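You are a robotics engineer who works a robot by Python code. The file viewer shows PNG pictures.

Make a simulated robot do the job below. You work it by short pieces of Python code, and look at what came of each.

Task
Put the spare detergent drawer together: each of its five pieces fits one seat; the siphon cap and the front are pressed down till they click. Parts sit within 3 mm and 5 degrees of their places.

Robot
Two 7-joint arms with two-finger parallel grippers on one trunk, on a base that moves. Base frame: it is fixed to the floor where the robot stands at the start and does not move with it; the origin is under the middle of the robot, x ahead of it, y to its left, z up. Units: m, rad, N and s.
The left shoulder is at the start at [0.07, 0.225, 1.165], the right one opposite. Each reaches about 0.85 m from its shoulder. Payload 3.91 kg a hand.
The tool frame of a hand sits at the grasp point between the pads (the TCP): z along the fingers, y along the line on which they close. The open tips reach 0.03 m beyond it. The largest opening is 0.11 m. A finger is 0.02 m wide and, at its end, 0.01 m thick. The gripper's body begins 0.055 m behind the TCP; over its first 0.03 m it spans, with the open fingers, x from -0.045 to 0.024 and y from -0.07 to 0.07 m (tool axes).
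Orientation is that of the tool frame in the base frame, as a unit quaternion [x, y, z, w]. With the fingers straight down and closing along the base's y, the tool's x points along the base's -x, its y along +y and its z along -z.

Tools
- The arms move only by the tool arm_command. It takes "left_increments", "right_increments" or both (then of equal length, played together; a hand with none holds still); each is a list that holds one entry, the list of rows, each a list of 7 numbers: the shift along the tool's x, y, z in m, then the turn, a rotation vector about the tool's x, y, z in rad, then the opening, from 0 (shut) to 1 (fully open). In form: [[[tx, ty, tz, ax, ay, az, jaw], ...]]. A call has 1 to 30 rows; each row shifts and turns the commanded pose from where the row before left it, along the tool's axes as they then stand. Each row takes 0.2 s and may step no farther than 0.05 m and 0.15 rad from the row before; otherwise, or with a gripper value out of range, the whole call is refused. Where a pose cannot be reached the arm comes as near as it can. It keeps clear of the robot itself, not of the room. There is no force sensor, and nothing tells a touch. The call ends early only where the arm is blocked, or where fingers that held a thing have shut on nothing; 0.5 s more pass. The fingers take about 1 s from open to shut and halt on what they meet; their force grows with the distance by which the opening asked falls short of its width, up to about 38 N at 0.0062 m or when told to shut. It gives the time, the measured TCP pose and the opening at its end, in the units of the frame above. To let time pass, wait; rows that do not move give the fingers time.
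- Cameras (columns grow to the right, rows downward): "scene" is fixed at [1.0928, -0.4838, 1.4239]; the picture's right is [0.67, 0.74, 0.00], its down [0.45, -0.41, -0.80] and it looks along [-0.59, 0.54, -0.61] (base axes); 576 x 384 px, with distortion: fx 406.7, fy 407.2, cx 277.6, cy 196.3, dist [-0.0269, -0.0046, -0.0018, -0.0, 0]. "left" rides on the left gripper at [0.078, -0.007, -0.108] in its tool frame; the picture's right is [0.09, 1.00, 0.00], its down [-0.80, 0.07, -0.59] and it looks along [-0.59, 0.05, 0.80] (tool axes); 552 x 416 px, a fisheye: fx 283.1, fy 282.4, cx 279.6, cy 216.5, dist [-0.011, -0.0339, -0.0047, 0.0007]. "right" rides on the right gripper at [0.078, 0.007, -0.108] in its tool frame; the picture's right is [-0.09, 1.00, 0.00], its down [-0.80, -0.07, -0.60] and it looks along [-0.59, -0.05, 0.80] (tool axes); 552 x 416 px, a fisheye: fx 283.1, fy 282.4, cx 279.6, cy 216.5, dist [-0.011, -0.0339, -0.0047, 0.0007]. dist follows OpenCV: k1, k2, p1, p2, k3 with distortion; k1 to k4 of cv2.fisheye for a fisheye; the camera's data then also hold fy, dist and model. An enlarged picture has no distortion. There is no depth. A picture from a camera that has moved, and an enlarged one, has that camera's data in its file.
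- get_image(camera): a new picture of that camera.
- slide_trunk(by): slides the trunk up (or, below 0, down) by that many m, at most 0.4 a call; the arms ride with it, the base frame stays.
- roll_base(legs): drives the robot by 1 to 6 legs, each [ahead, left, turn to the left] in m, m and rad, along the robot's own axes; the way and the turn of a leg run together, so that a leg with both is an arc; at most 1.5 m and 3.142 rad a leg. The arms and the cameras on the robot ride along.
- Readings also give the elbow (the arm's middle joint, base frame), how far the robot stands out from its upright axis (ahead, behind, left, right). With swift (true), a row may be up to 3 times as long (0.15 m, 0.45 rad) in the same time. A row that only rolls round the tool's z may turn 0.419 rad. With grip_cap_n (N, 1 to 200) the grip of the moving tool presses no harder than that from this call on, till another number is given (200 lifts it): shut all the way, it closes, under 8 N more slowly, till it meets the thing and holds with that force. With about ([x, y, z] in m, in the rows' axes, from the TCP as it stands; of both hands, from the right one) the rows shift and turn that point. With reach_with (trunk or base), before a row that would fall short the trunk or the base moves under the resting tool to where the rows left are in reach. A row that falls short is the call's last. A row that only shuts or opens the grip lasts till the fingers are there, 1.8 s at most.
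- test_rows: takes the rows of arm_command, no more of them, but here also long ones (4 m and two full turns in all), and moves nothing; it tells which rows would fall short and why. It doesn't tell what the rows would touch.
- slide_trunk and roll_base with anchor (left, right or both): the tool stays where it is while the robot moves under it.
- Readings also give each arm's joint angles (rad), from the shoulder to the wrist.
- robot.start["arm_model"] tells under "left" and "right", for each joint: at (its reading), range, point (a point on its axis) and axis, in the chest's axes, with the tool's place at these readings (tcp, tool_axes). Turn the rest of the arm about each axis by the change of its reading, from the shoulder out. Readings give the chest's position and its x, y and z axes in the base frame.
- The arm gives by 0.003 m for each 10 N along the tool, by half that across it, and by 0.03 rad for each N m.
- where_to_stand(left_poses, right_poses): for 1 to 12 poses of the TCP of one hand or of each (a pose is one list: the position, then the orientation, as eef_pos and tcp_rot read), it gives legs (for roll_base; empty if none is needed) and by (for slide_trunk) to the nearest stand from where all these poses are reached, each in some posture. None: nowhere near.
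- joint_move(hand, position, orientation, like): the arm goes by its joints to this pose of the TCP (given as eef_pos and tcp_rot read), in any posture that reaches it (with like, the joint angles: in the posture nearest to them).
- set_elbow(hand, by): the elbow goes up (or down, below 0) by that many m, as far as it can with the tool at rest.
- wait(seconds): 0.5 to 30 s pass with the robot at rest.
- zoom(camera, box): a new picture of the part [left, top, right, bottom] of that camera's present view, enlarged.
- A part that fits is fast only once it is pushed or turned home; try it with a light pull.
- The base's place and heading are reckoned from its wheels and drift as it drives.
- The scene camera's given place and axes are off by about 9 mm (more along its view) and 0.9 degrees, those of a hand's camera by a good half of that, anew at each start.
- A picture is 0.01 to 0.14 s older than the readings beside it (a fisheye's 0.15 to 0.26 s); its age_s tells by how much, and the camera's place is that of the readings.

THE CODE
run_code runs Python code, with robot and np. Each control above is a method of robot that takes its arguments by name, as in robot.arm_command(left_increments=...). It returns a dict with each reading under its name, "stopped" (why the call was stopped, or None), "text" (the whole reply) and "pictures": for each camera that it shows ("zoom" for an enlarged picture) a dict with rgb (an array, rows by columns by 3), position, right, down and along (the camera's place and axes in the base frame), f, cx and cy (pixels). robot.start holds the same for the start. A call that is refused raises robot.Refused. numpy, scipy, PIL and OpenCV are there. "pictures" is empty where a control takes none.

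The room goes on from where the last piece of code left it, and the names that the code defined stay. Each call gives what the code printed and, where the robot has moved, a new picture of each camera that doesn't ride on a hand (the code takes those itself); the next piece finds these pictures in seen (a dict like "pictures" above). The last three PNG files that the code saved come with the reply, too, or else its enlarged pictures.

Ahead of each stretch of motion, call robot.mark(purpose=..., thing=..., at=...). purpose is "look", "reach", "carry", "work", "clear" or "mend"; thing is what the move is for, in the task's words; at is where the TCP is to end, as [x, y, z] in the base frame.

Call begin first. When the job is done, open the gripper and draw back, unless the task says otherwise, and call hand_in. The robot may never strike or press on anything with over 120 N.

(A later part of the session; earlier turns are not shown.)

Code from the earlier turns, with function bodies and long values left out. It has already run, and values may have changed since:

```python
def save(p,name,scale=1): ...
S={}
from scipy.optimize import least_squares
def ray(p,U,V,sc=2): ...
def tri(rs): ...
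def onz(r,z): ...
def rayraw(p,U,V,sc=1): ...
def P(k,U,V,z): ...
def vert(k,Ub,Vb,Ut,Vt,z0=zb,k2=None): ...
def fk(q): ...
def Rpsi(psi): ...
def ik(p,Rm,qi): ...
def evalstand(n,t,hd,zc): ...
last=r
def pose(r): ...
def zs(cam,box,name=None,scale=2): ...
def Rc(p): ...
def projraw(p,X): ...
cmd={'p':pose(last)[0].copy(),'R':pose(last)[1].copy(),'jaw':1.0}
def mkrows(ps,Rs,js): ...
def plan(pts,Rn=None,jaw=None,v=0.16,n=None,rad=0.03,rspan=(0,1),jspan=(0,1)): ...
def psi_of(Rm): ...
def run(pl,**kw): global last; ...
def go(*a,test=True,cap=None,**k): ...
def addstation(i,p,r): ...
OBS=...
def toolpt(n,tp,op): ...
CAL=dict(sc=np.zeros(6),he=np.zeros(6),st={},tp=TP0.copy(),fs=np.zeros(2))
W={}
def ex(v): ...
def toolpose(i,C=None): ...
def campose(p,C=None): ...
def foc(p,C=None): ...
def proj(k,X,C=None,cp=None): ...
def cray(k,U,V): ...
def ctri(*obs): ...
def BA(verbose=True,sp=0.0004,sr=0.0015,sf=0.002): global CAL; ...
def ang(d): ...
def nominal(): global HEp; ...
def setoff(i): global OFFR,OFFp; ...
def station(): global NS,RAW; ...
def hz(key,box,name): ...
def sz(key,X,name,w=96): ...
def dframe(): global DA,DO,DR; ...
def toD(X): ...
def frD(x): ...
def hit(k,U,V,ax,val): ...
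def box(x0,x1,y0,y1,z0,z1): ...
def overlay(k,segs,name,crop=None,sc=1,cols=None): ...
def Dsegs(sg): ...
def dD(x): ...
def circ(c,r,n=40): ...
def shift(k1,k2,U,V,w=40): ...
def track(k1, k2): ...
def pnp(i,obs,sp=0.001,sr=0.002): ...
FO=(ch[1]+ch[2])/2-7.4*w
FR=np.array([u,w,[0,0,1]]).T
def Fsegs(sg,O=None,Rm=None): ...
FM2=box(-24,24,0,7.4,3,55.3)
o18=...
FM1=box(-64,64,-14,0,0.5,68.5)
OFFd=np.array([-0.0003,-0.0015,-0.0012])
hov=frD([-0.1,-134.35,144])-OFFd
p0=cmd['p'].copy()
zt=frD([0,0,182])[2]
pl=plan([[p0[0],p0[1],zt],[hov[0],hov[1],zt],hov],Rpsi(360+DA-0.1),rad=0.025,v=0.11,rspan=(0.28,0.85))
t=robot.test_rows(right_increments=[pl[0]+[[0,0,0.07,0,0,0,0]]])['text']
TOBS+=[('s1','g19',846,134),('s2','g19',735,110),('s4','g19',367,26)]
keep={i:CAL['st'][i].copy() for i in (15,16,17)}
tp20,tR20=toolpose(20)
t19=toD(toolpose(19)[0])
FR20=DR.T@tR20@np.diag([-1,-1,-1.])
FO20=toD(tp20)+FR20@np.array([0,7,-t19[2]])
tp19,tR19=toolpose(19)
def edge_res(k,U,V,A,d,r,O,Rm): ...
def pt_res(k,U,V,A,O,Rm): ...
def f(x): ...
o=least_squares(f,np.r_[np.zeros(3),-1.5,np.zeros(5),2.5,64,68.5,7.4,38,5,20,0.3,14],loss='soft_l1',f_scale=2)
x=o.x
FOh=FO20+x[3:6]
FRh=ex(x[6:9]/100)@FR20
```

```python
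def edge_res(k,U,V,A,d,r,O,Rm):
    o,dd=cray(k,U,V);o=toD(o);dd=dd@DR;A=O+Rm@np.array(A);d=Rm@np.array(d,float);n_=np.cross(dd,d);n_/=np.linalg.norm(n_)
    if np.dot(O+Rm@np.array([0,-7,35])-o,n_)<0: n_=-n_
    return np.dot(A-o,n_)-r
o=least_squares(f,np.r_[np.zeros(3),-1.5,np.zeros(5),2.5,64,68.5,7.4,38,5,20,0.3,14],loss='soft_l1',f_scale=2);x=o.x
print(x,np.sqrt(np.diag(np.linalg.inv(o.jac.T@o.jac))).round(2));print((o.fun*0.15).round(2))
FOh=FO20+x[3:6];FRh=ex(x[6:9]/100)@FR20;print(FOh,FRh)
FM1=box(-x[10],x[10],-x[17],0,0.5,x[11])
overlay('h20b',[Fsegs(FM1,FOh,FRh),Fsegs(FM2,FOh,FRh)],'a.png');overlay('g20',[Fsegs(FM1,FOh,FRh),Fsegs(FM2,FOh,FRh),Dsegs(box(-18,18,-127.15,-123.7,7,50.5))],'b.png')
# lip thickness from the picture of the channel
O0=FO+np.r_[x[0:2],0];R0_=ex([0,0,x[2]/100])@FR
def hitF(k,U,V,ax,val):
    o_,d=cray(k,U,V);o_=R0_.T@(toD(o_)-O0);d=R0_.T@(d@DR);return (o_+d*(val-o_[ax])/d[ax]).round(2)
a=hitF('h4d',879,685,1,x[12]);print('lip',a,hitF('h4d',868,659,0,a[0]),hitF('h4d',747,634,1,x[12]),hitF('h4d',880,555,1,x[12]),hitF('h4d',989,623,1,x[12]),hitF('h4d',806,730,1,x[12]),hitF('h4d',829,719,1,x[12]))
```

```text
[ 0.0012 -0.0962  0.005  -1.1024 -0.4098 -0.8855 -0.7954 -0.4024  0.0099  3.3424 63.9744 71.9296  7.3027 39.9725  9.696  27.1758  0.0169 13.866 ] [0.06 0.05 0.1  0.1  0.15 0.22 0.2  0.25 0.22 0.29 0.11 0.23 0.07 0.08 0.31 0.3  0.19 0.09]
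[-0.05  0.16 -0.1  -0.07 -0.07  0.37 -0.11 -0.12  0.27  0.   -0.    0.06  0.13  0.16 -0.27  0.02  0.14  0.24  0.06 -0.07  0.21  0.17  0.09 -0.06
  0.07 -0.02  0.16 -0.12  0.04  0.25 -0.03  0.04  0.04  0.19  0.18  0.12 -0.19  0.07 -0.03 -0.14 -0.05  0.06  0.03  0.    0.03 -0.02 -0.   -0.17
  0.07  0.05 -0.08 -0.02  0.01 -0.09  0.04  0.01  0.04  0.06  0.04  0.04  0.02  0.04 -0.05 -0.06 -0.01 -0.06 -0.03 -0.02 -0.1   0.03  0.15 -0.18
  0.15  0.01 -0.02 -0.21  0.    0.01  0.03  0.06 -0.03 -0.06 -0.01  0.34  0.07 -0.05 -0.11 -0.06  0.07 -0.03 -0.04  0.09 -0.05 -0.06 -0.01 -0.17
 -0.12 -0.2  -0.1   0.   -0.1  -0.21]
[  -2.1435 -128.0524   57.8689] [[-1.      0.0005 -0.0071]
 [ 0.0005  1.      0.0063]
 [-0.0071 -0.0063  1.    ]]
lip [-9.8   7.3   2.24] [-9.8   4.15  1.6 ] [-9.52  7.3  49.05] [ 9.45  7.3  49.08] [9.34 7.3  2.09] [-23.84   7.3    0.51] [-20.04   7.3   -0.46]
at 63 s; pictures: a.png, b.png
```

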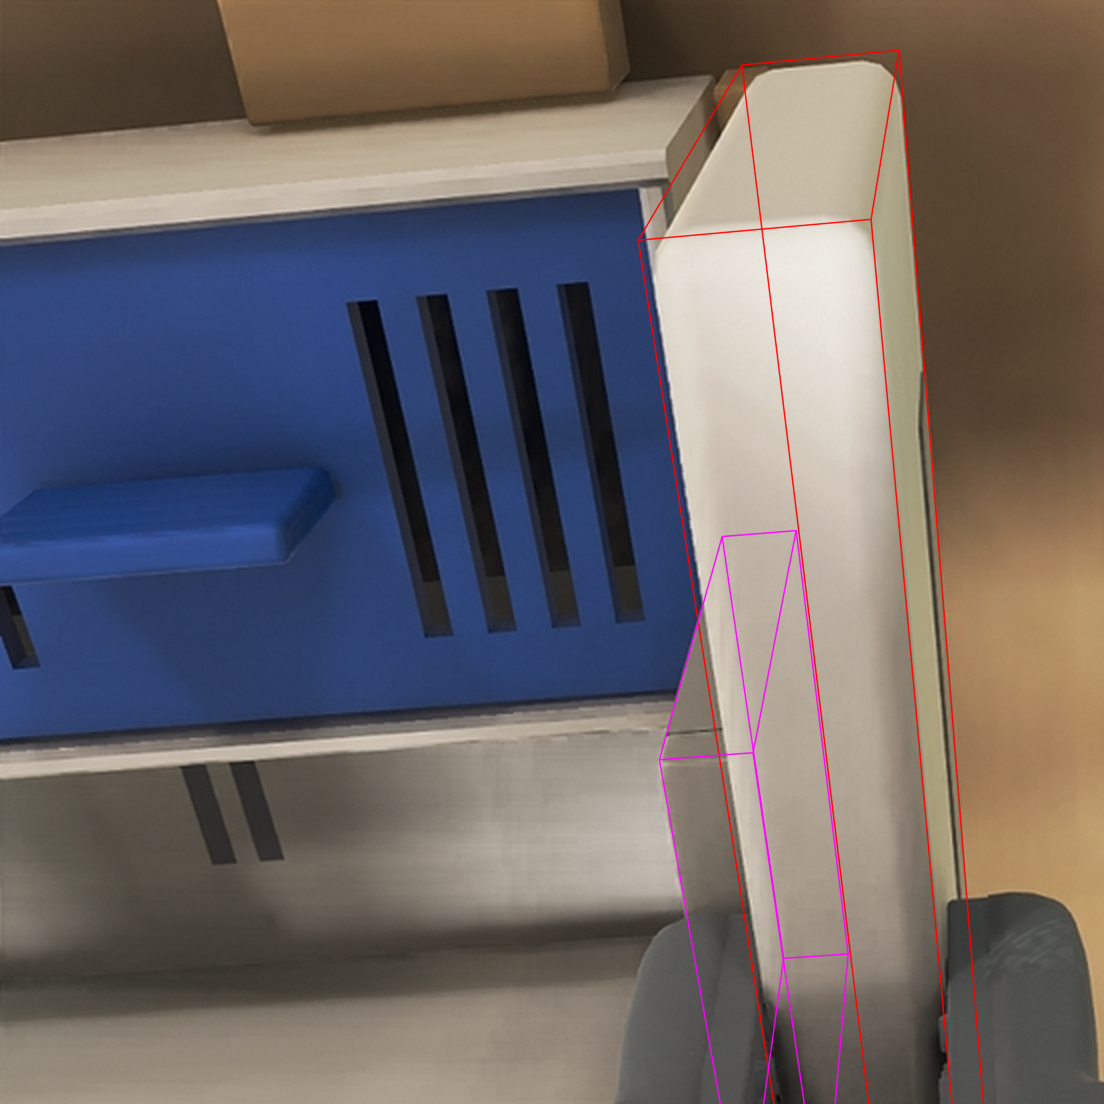

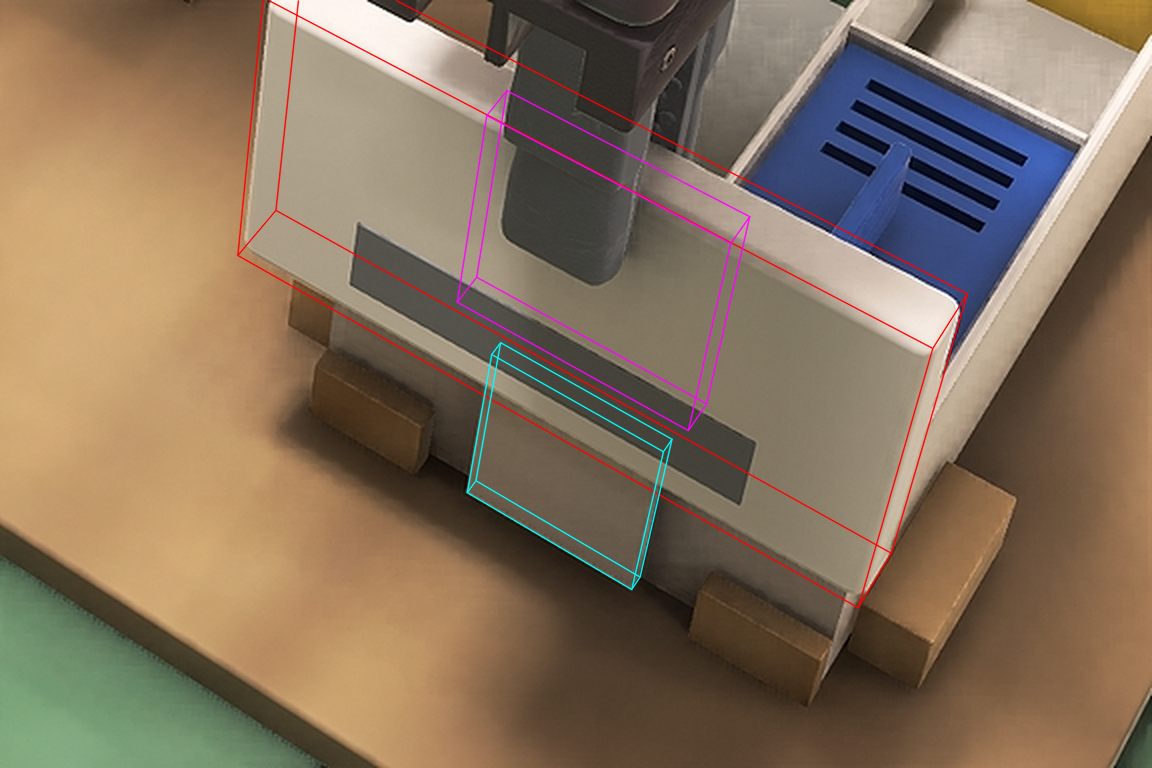

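```python
pf0=cmd['p'].copy()
go([pf0+dD([2.55,0.4,-2.5]),pf0+dD([2.55,0.4,-17])],ex(DR@np.array([0.002,0.005,0]))@cmd['R'],v=0.014,rad=0.0015,rspan=(0,0.3))
S['t1']=zs('right',[150,40,390,280],'a.png');S['t2']=zs('right',[170,70,300,200]);
ez=(pose(last)[0]-cmd['p']-OFFp)[2];print(ez,shift('h20b','t2',661,764),shift('h20b','t2',880,66))
if ez<0.0025:
    robot.mark(purpose='work',thing='front',at=[float(x) for x in frD([1.2,-134.35,86])])
    go([pf0+dD([2.55,0.4,-58.7-6])],v=0.028)
station();hz('h21a',[150,40,390,280],'a.png');sz('g21',frD([0,-130,40]),'b.png',130);hz('h21b',[170,90,300,220],'c.png')
```

```text
rows 7 t 64.9 stopped None pos [ 0.8763 -0.112   0.9384] err mm [-1.8  0.1 -1.2] rot err deg [-0.31 -0.09  0.03] open 0.0129 
 q [-0.119, 2.25, -0.812, 1.48, -0.658, 0.745, -0.675] chest [0.1442, -0.0187, 1.1645] base [0.1428, -0.0172, 1.051]
-0.000437356458907745 [668.9866 820.7327] [880.2142  65.9418]
rows 9 t 66.8 stopped None pos [ 0.8764 -0.1144  0.8972] err mm [-1.7 -2.3  5.3] rot err deg [ 0.05 -0.29  0.03] open 0.0129 
 q [-0.161, 2.157, -0.796, 1.456, -0.625, 0.674, -0.67] chest [0.1442, -0.0192, 1.1638] base [0.1428, -0.0172, 1.051]
at 67 s; pictures: scene, a.png, b.png, c.png
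```

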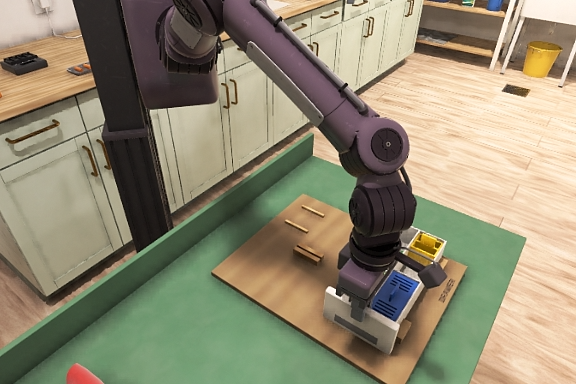

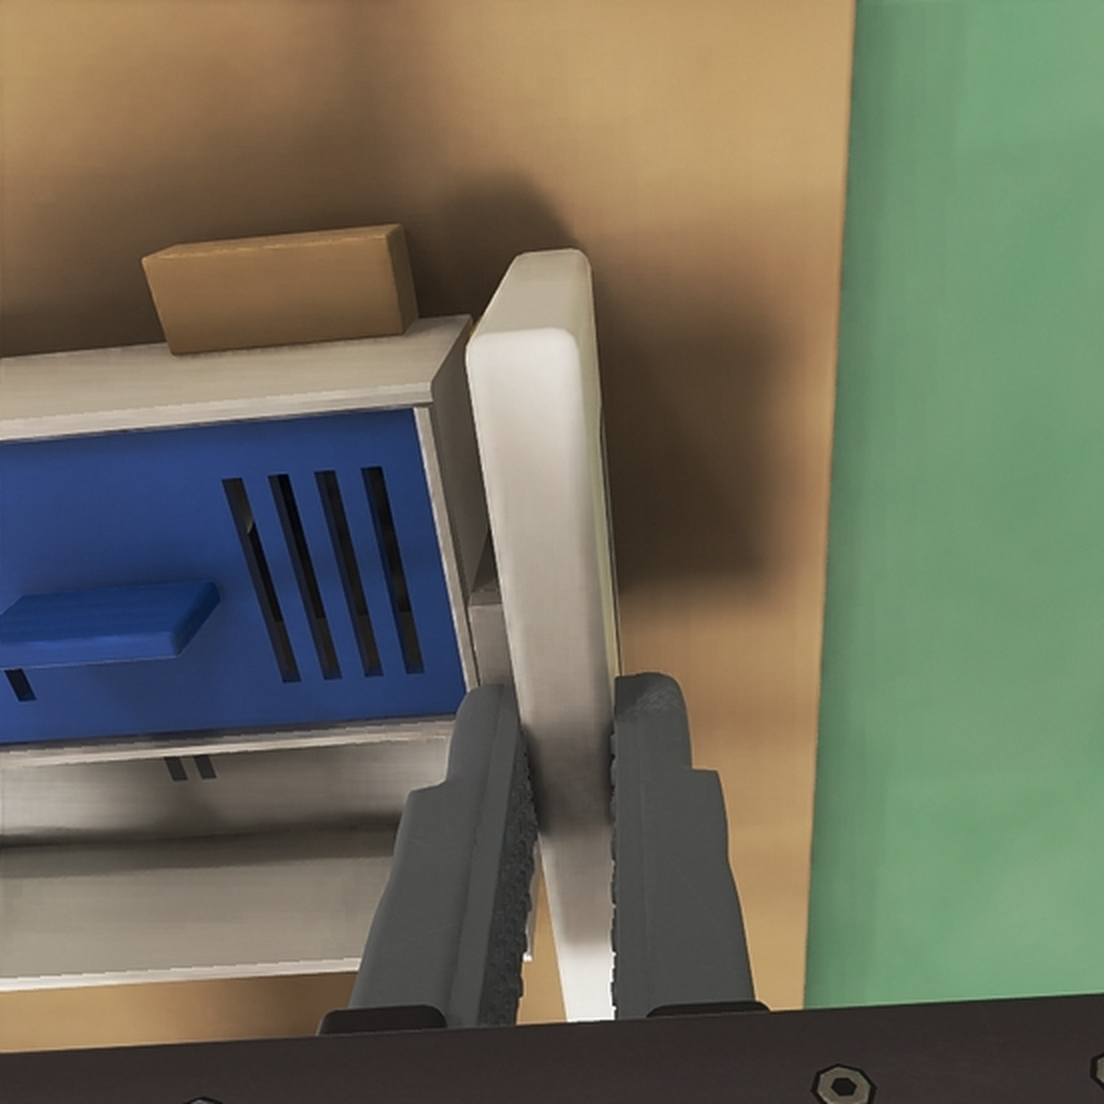

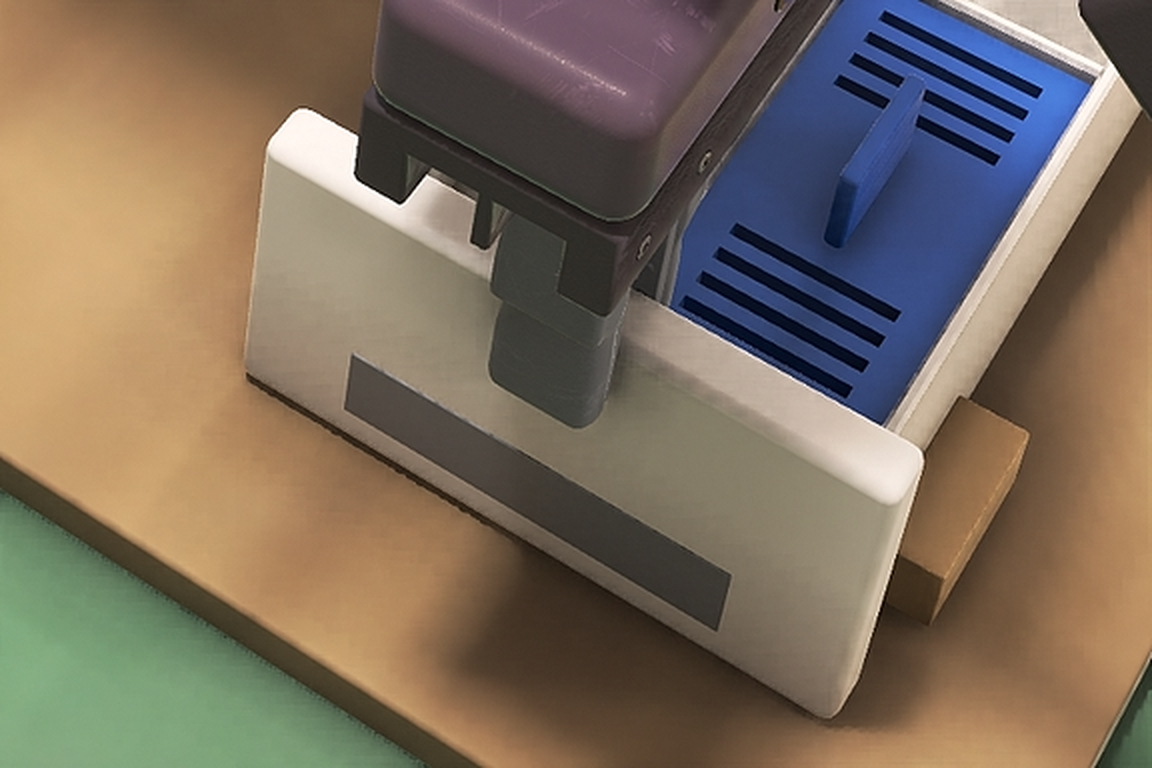

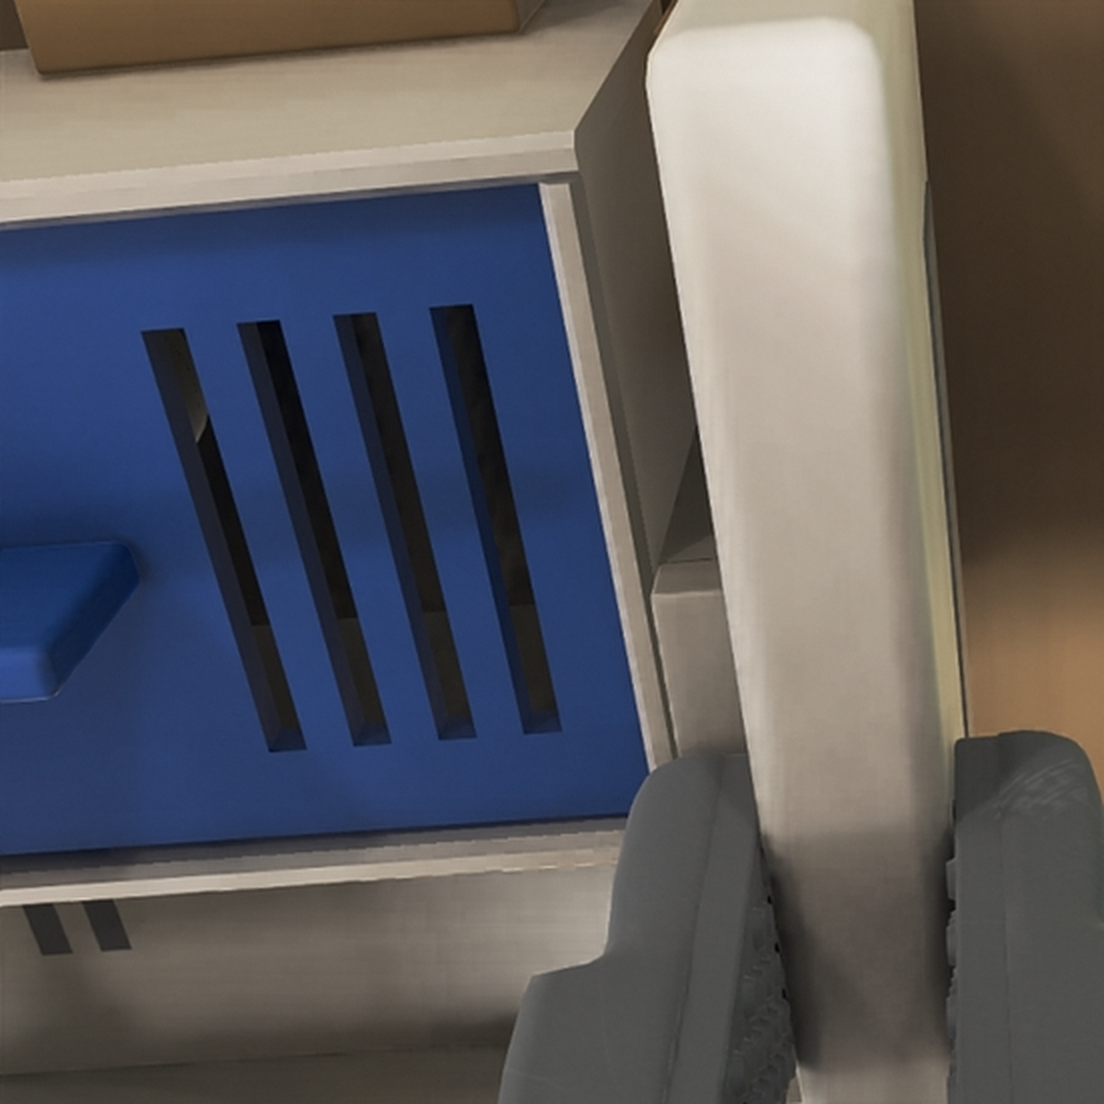

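```python
o21=[('q1','h21b',562,731),('q2','h21b',471,304),('q3','h21b',270,752),('q4','h21b',141,332),('Db2','h21b',573,131),('j0','h21b',131,949),('j5','h21b',42,955),('n1','h21a',141,259),('n2','h21a',388,235),('n3','h21a',172,354)]
tp21,tR21=pnp(21,o21);print('tcp',toD(tp21),'at pick',toD(tp19),'channel top',hit('h21b',652,595,0,24))
for n,k,U,V in o21[:7]: OBS[n]+=[(k,U,V)]
go([pf0+dD([2.55,0.4,-58.7-10.5])],n=2)
S['t1']=zs('right',[170,90,300,220]);track('h21b','t1')
dzn=toD(tp21)[2]-toD(tp20)[2];print(dzn)
go([pf0+dD([2.55,0.4,dzn+2.5])],n=4)
S['t2']=zs('right',[170,90,300,220],'a.png');track('h21b','t2')
sz('g22',frD([0,-130,40]),'b.png',130)
print('scene shifts: stripe',shift('g21','g22',732,573)-[732,573],'lid slot',shift('g21','g22',901,315)-[901,315],'block',shift('g21','g22',1029,433)-[1029,433])
```

```text
pnp 21 [ 0.5  0.2  0.9  1.7 -1.6 -2.3] sd [0.12 0.1  0.32 1.54 1.38 0.95] maxres 4.7
tcp [   1.071  -134.3872   86.806 ] at pick [-104.6277   32.1932   85.924 ] channel top [  24.   -120.1    56.59]
rows 2 t 67.4 stopped None pos [ 0.8764 -0.1143  0.8972] err mm [-1.7 -2.2  9.8] rot err deg [ 0.05 -0.29  0.03] open 0.0129 
 q [-0.169, 2.152, -0.789, 1.445, -0.627, 0.677, -0.672] chest [0.1404, -0.0189, 1.1644] base [0.1428, -0.0172, 1.051]
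tool moved (drawer axes, mm) [-0.16  0.06 -0.54] rot [ 0.07 -0.01 -0.  ] max res px 1.84
-57.860251888131614
rows 4 t 68.7 stopped None pos [ 0.876  -0.1125  0.8998] err mm [-2.1 -0.4 -1.5] rot err deg [-0.29 -0.32  0.03] open 0.0129 
 q [-0.15, 2.173, -0.801, 1.473, -0.632, 0.668, -0.665] chest [0.1442, -0.0176, 1.165] base [0.1429, -0.0172, 1.051]
tool moved (drawer axes, mm) [ 0.09 -0.    0.25] rot [-0.11  0.   -0.  ] max res px 0.53
scene shifts: stripe [ 2.2798 -6.2374] lid slot [ 2.0554 -5.6002] block [ 0.022  -0.0933]
at 69 s; pictures: scene, a.png, b.png
```

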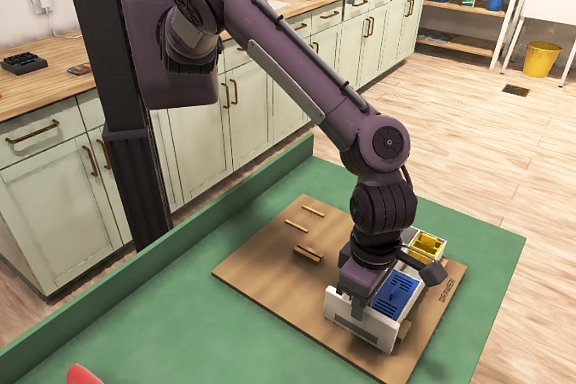

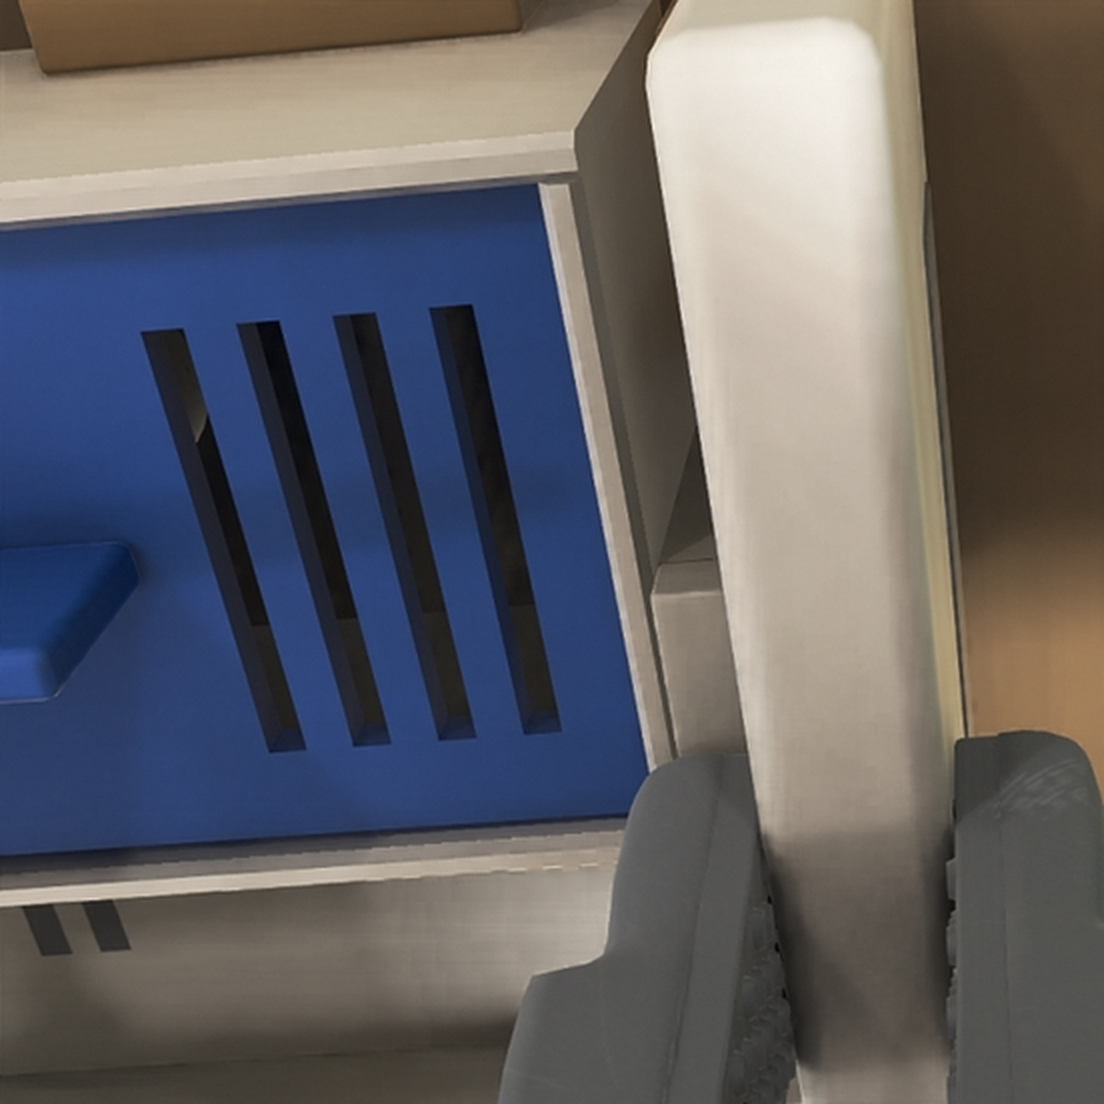

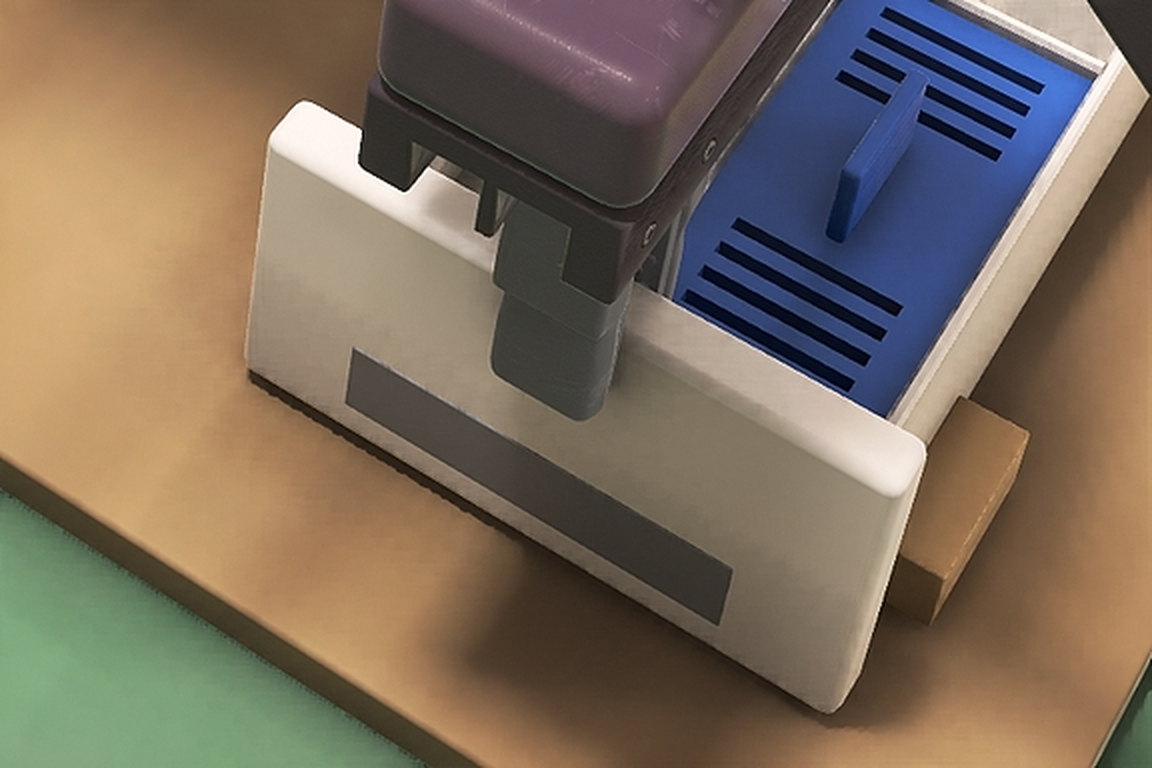

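```python
go([pf0+dD([2.55,0.4,dzn-0.6])],n=2)
p0=cmd['p'].copy();end=frD([-90,-110,230])
robot.mark(purpose='clear',thing='front',at=[float(x) for x in end])
run(([[0,0,0,0,0,0,0.03/0.11]],p0,cmd['R'],0.03/0.11))
pl=plan([p0+[0,0,0.08],end],None,0.08/0.11,rad=0.04,v=0.13,jspan=(0.3,0.9))
t=robot.test_rows(right_increments=[pl[0]])['text'];print(t)
if t.startswith('every'):
    run(pl);station();sz('g23',frD([0,-10,40]),'a.png',200);hz('h23a',[60,20,320,280],'b.png');sz('g23b',frD([0,70,50]),'c.png',96)
```

```text
rows 2 t 69.3 stopped None pos [ 0.8766 -0.1131  0.8987] err mm [-1.5 -1.   0.5] rot err deg [ 0.05 -0.29  0.03] open 0.0129 
 q [-0.148, 2.164, -0.803, 1.466, -0.627, 0.67, -0.668] chest [0.1439, -0.0178, 1.1652] base [0.1428, -0.0172, 1.051]
rows 1 t 70.4 stopped None pos [ 0.8763 -0.1127  0.8982] err mm [-1.8 -0.6  0. ] rot err deg [ 0.04 -0.18  0.03] open 0.0301 
 q [-0.15, 2.162, -0.803, 1.464, -0.627, 0.672, -0.67] chest [0.1438, -0.0173, 1.1652] base [0.1428, -0.0172, 1.051]
every row is in reach
rows 8 t 72.7 stopped None pos [ 0.7807 -0.1079  1.0407] err mm [-2.2 -1.7 -0.5] rot err deg [ 0.17 -0.28 -0.08] open 0.0806 
 q [0.384, 2.461, -0.817, 1.838, -1.082, 0.709, -0.782] chest [0.1451, -0.0175, 1.1636] base [0.1428, -0.0172, 1.051]
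at 73 s; pictures: scene, a.png, b.png, c.png
```

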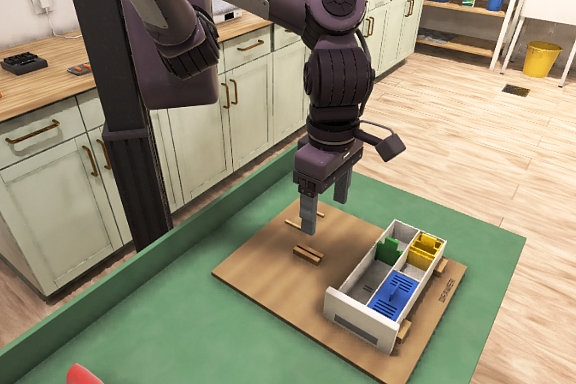

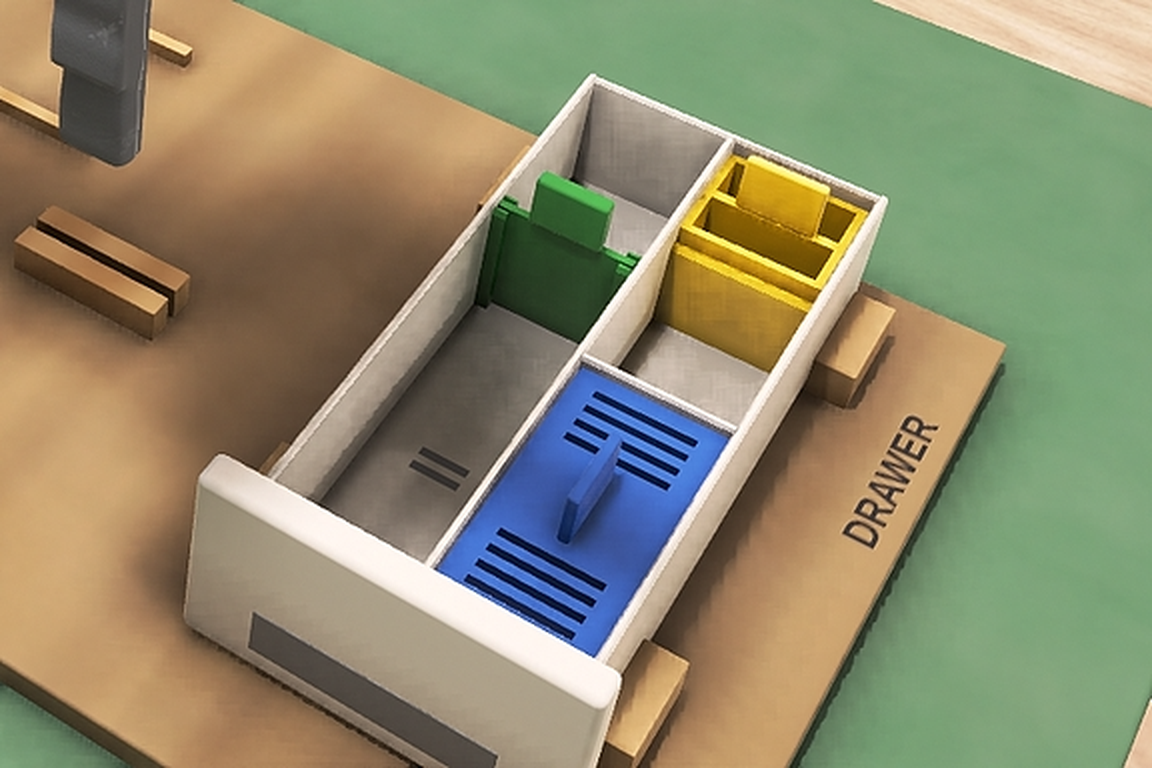

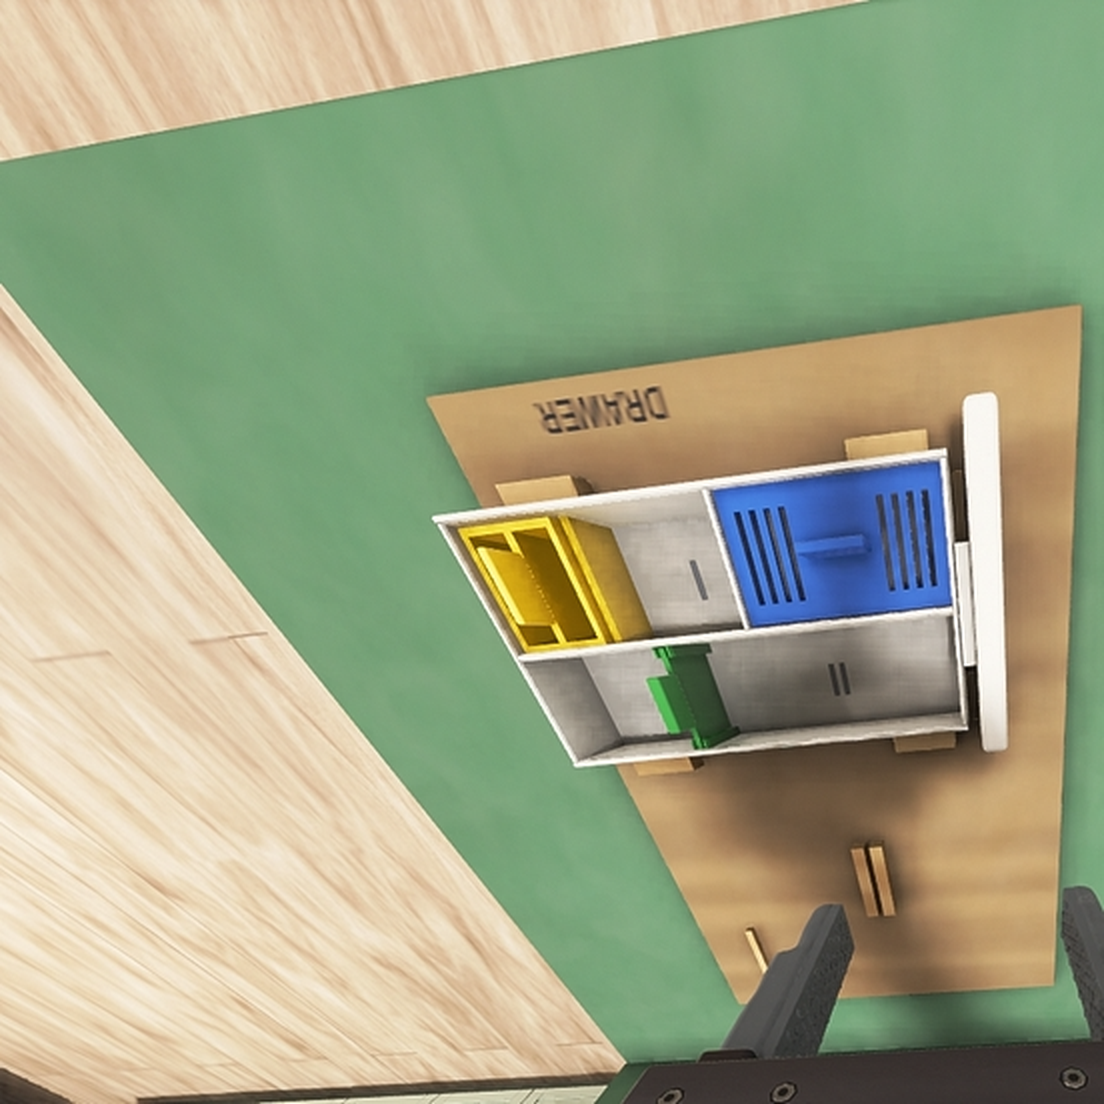

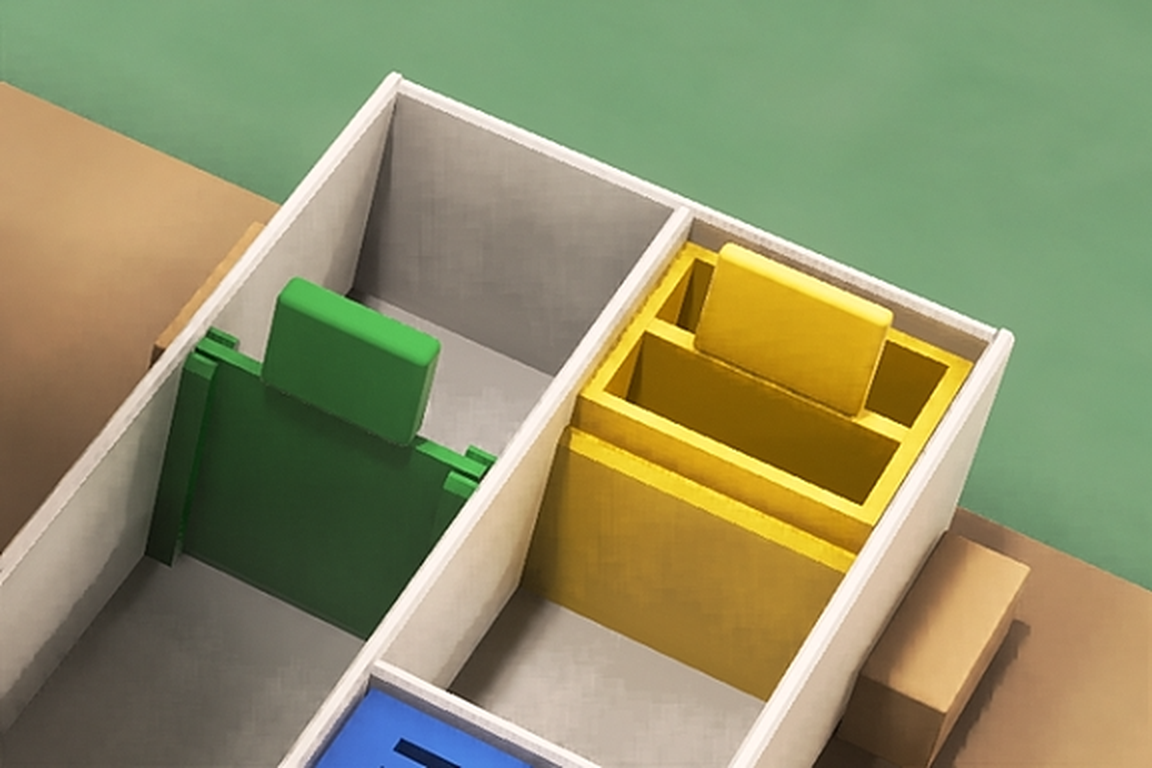

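Request:
hand_in()

```text
Handed in.
```

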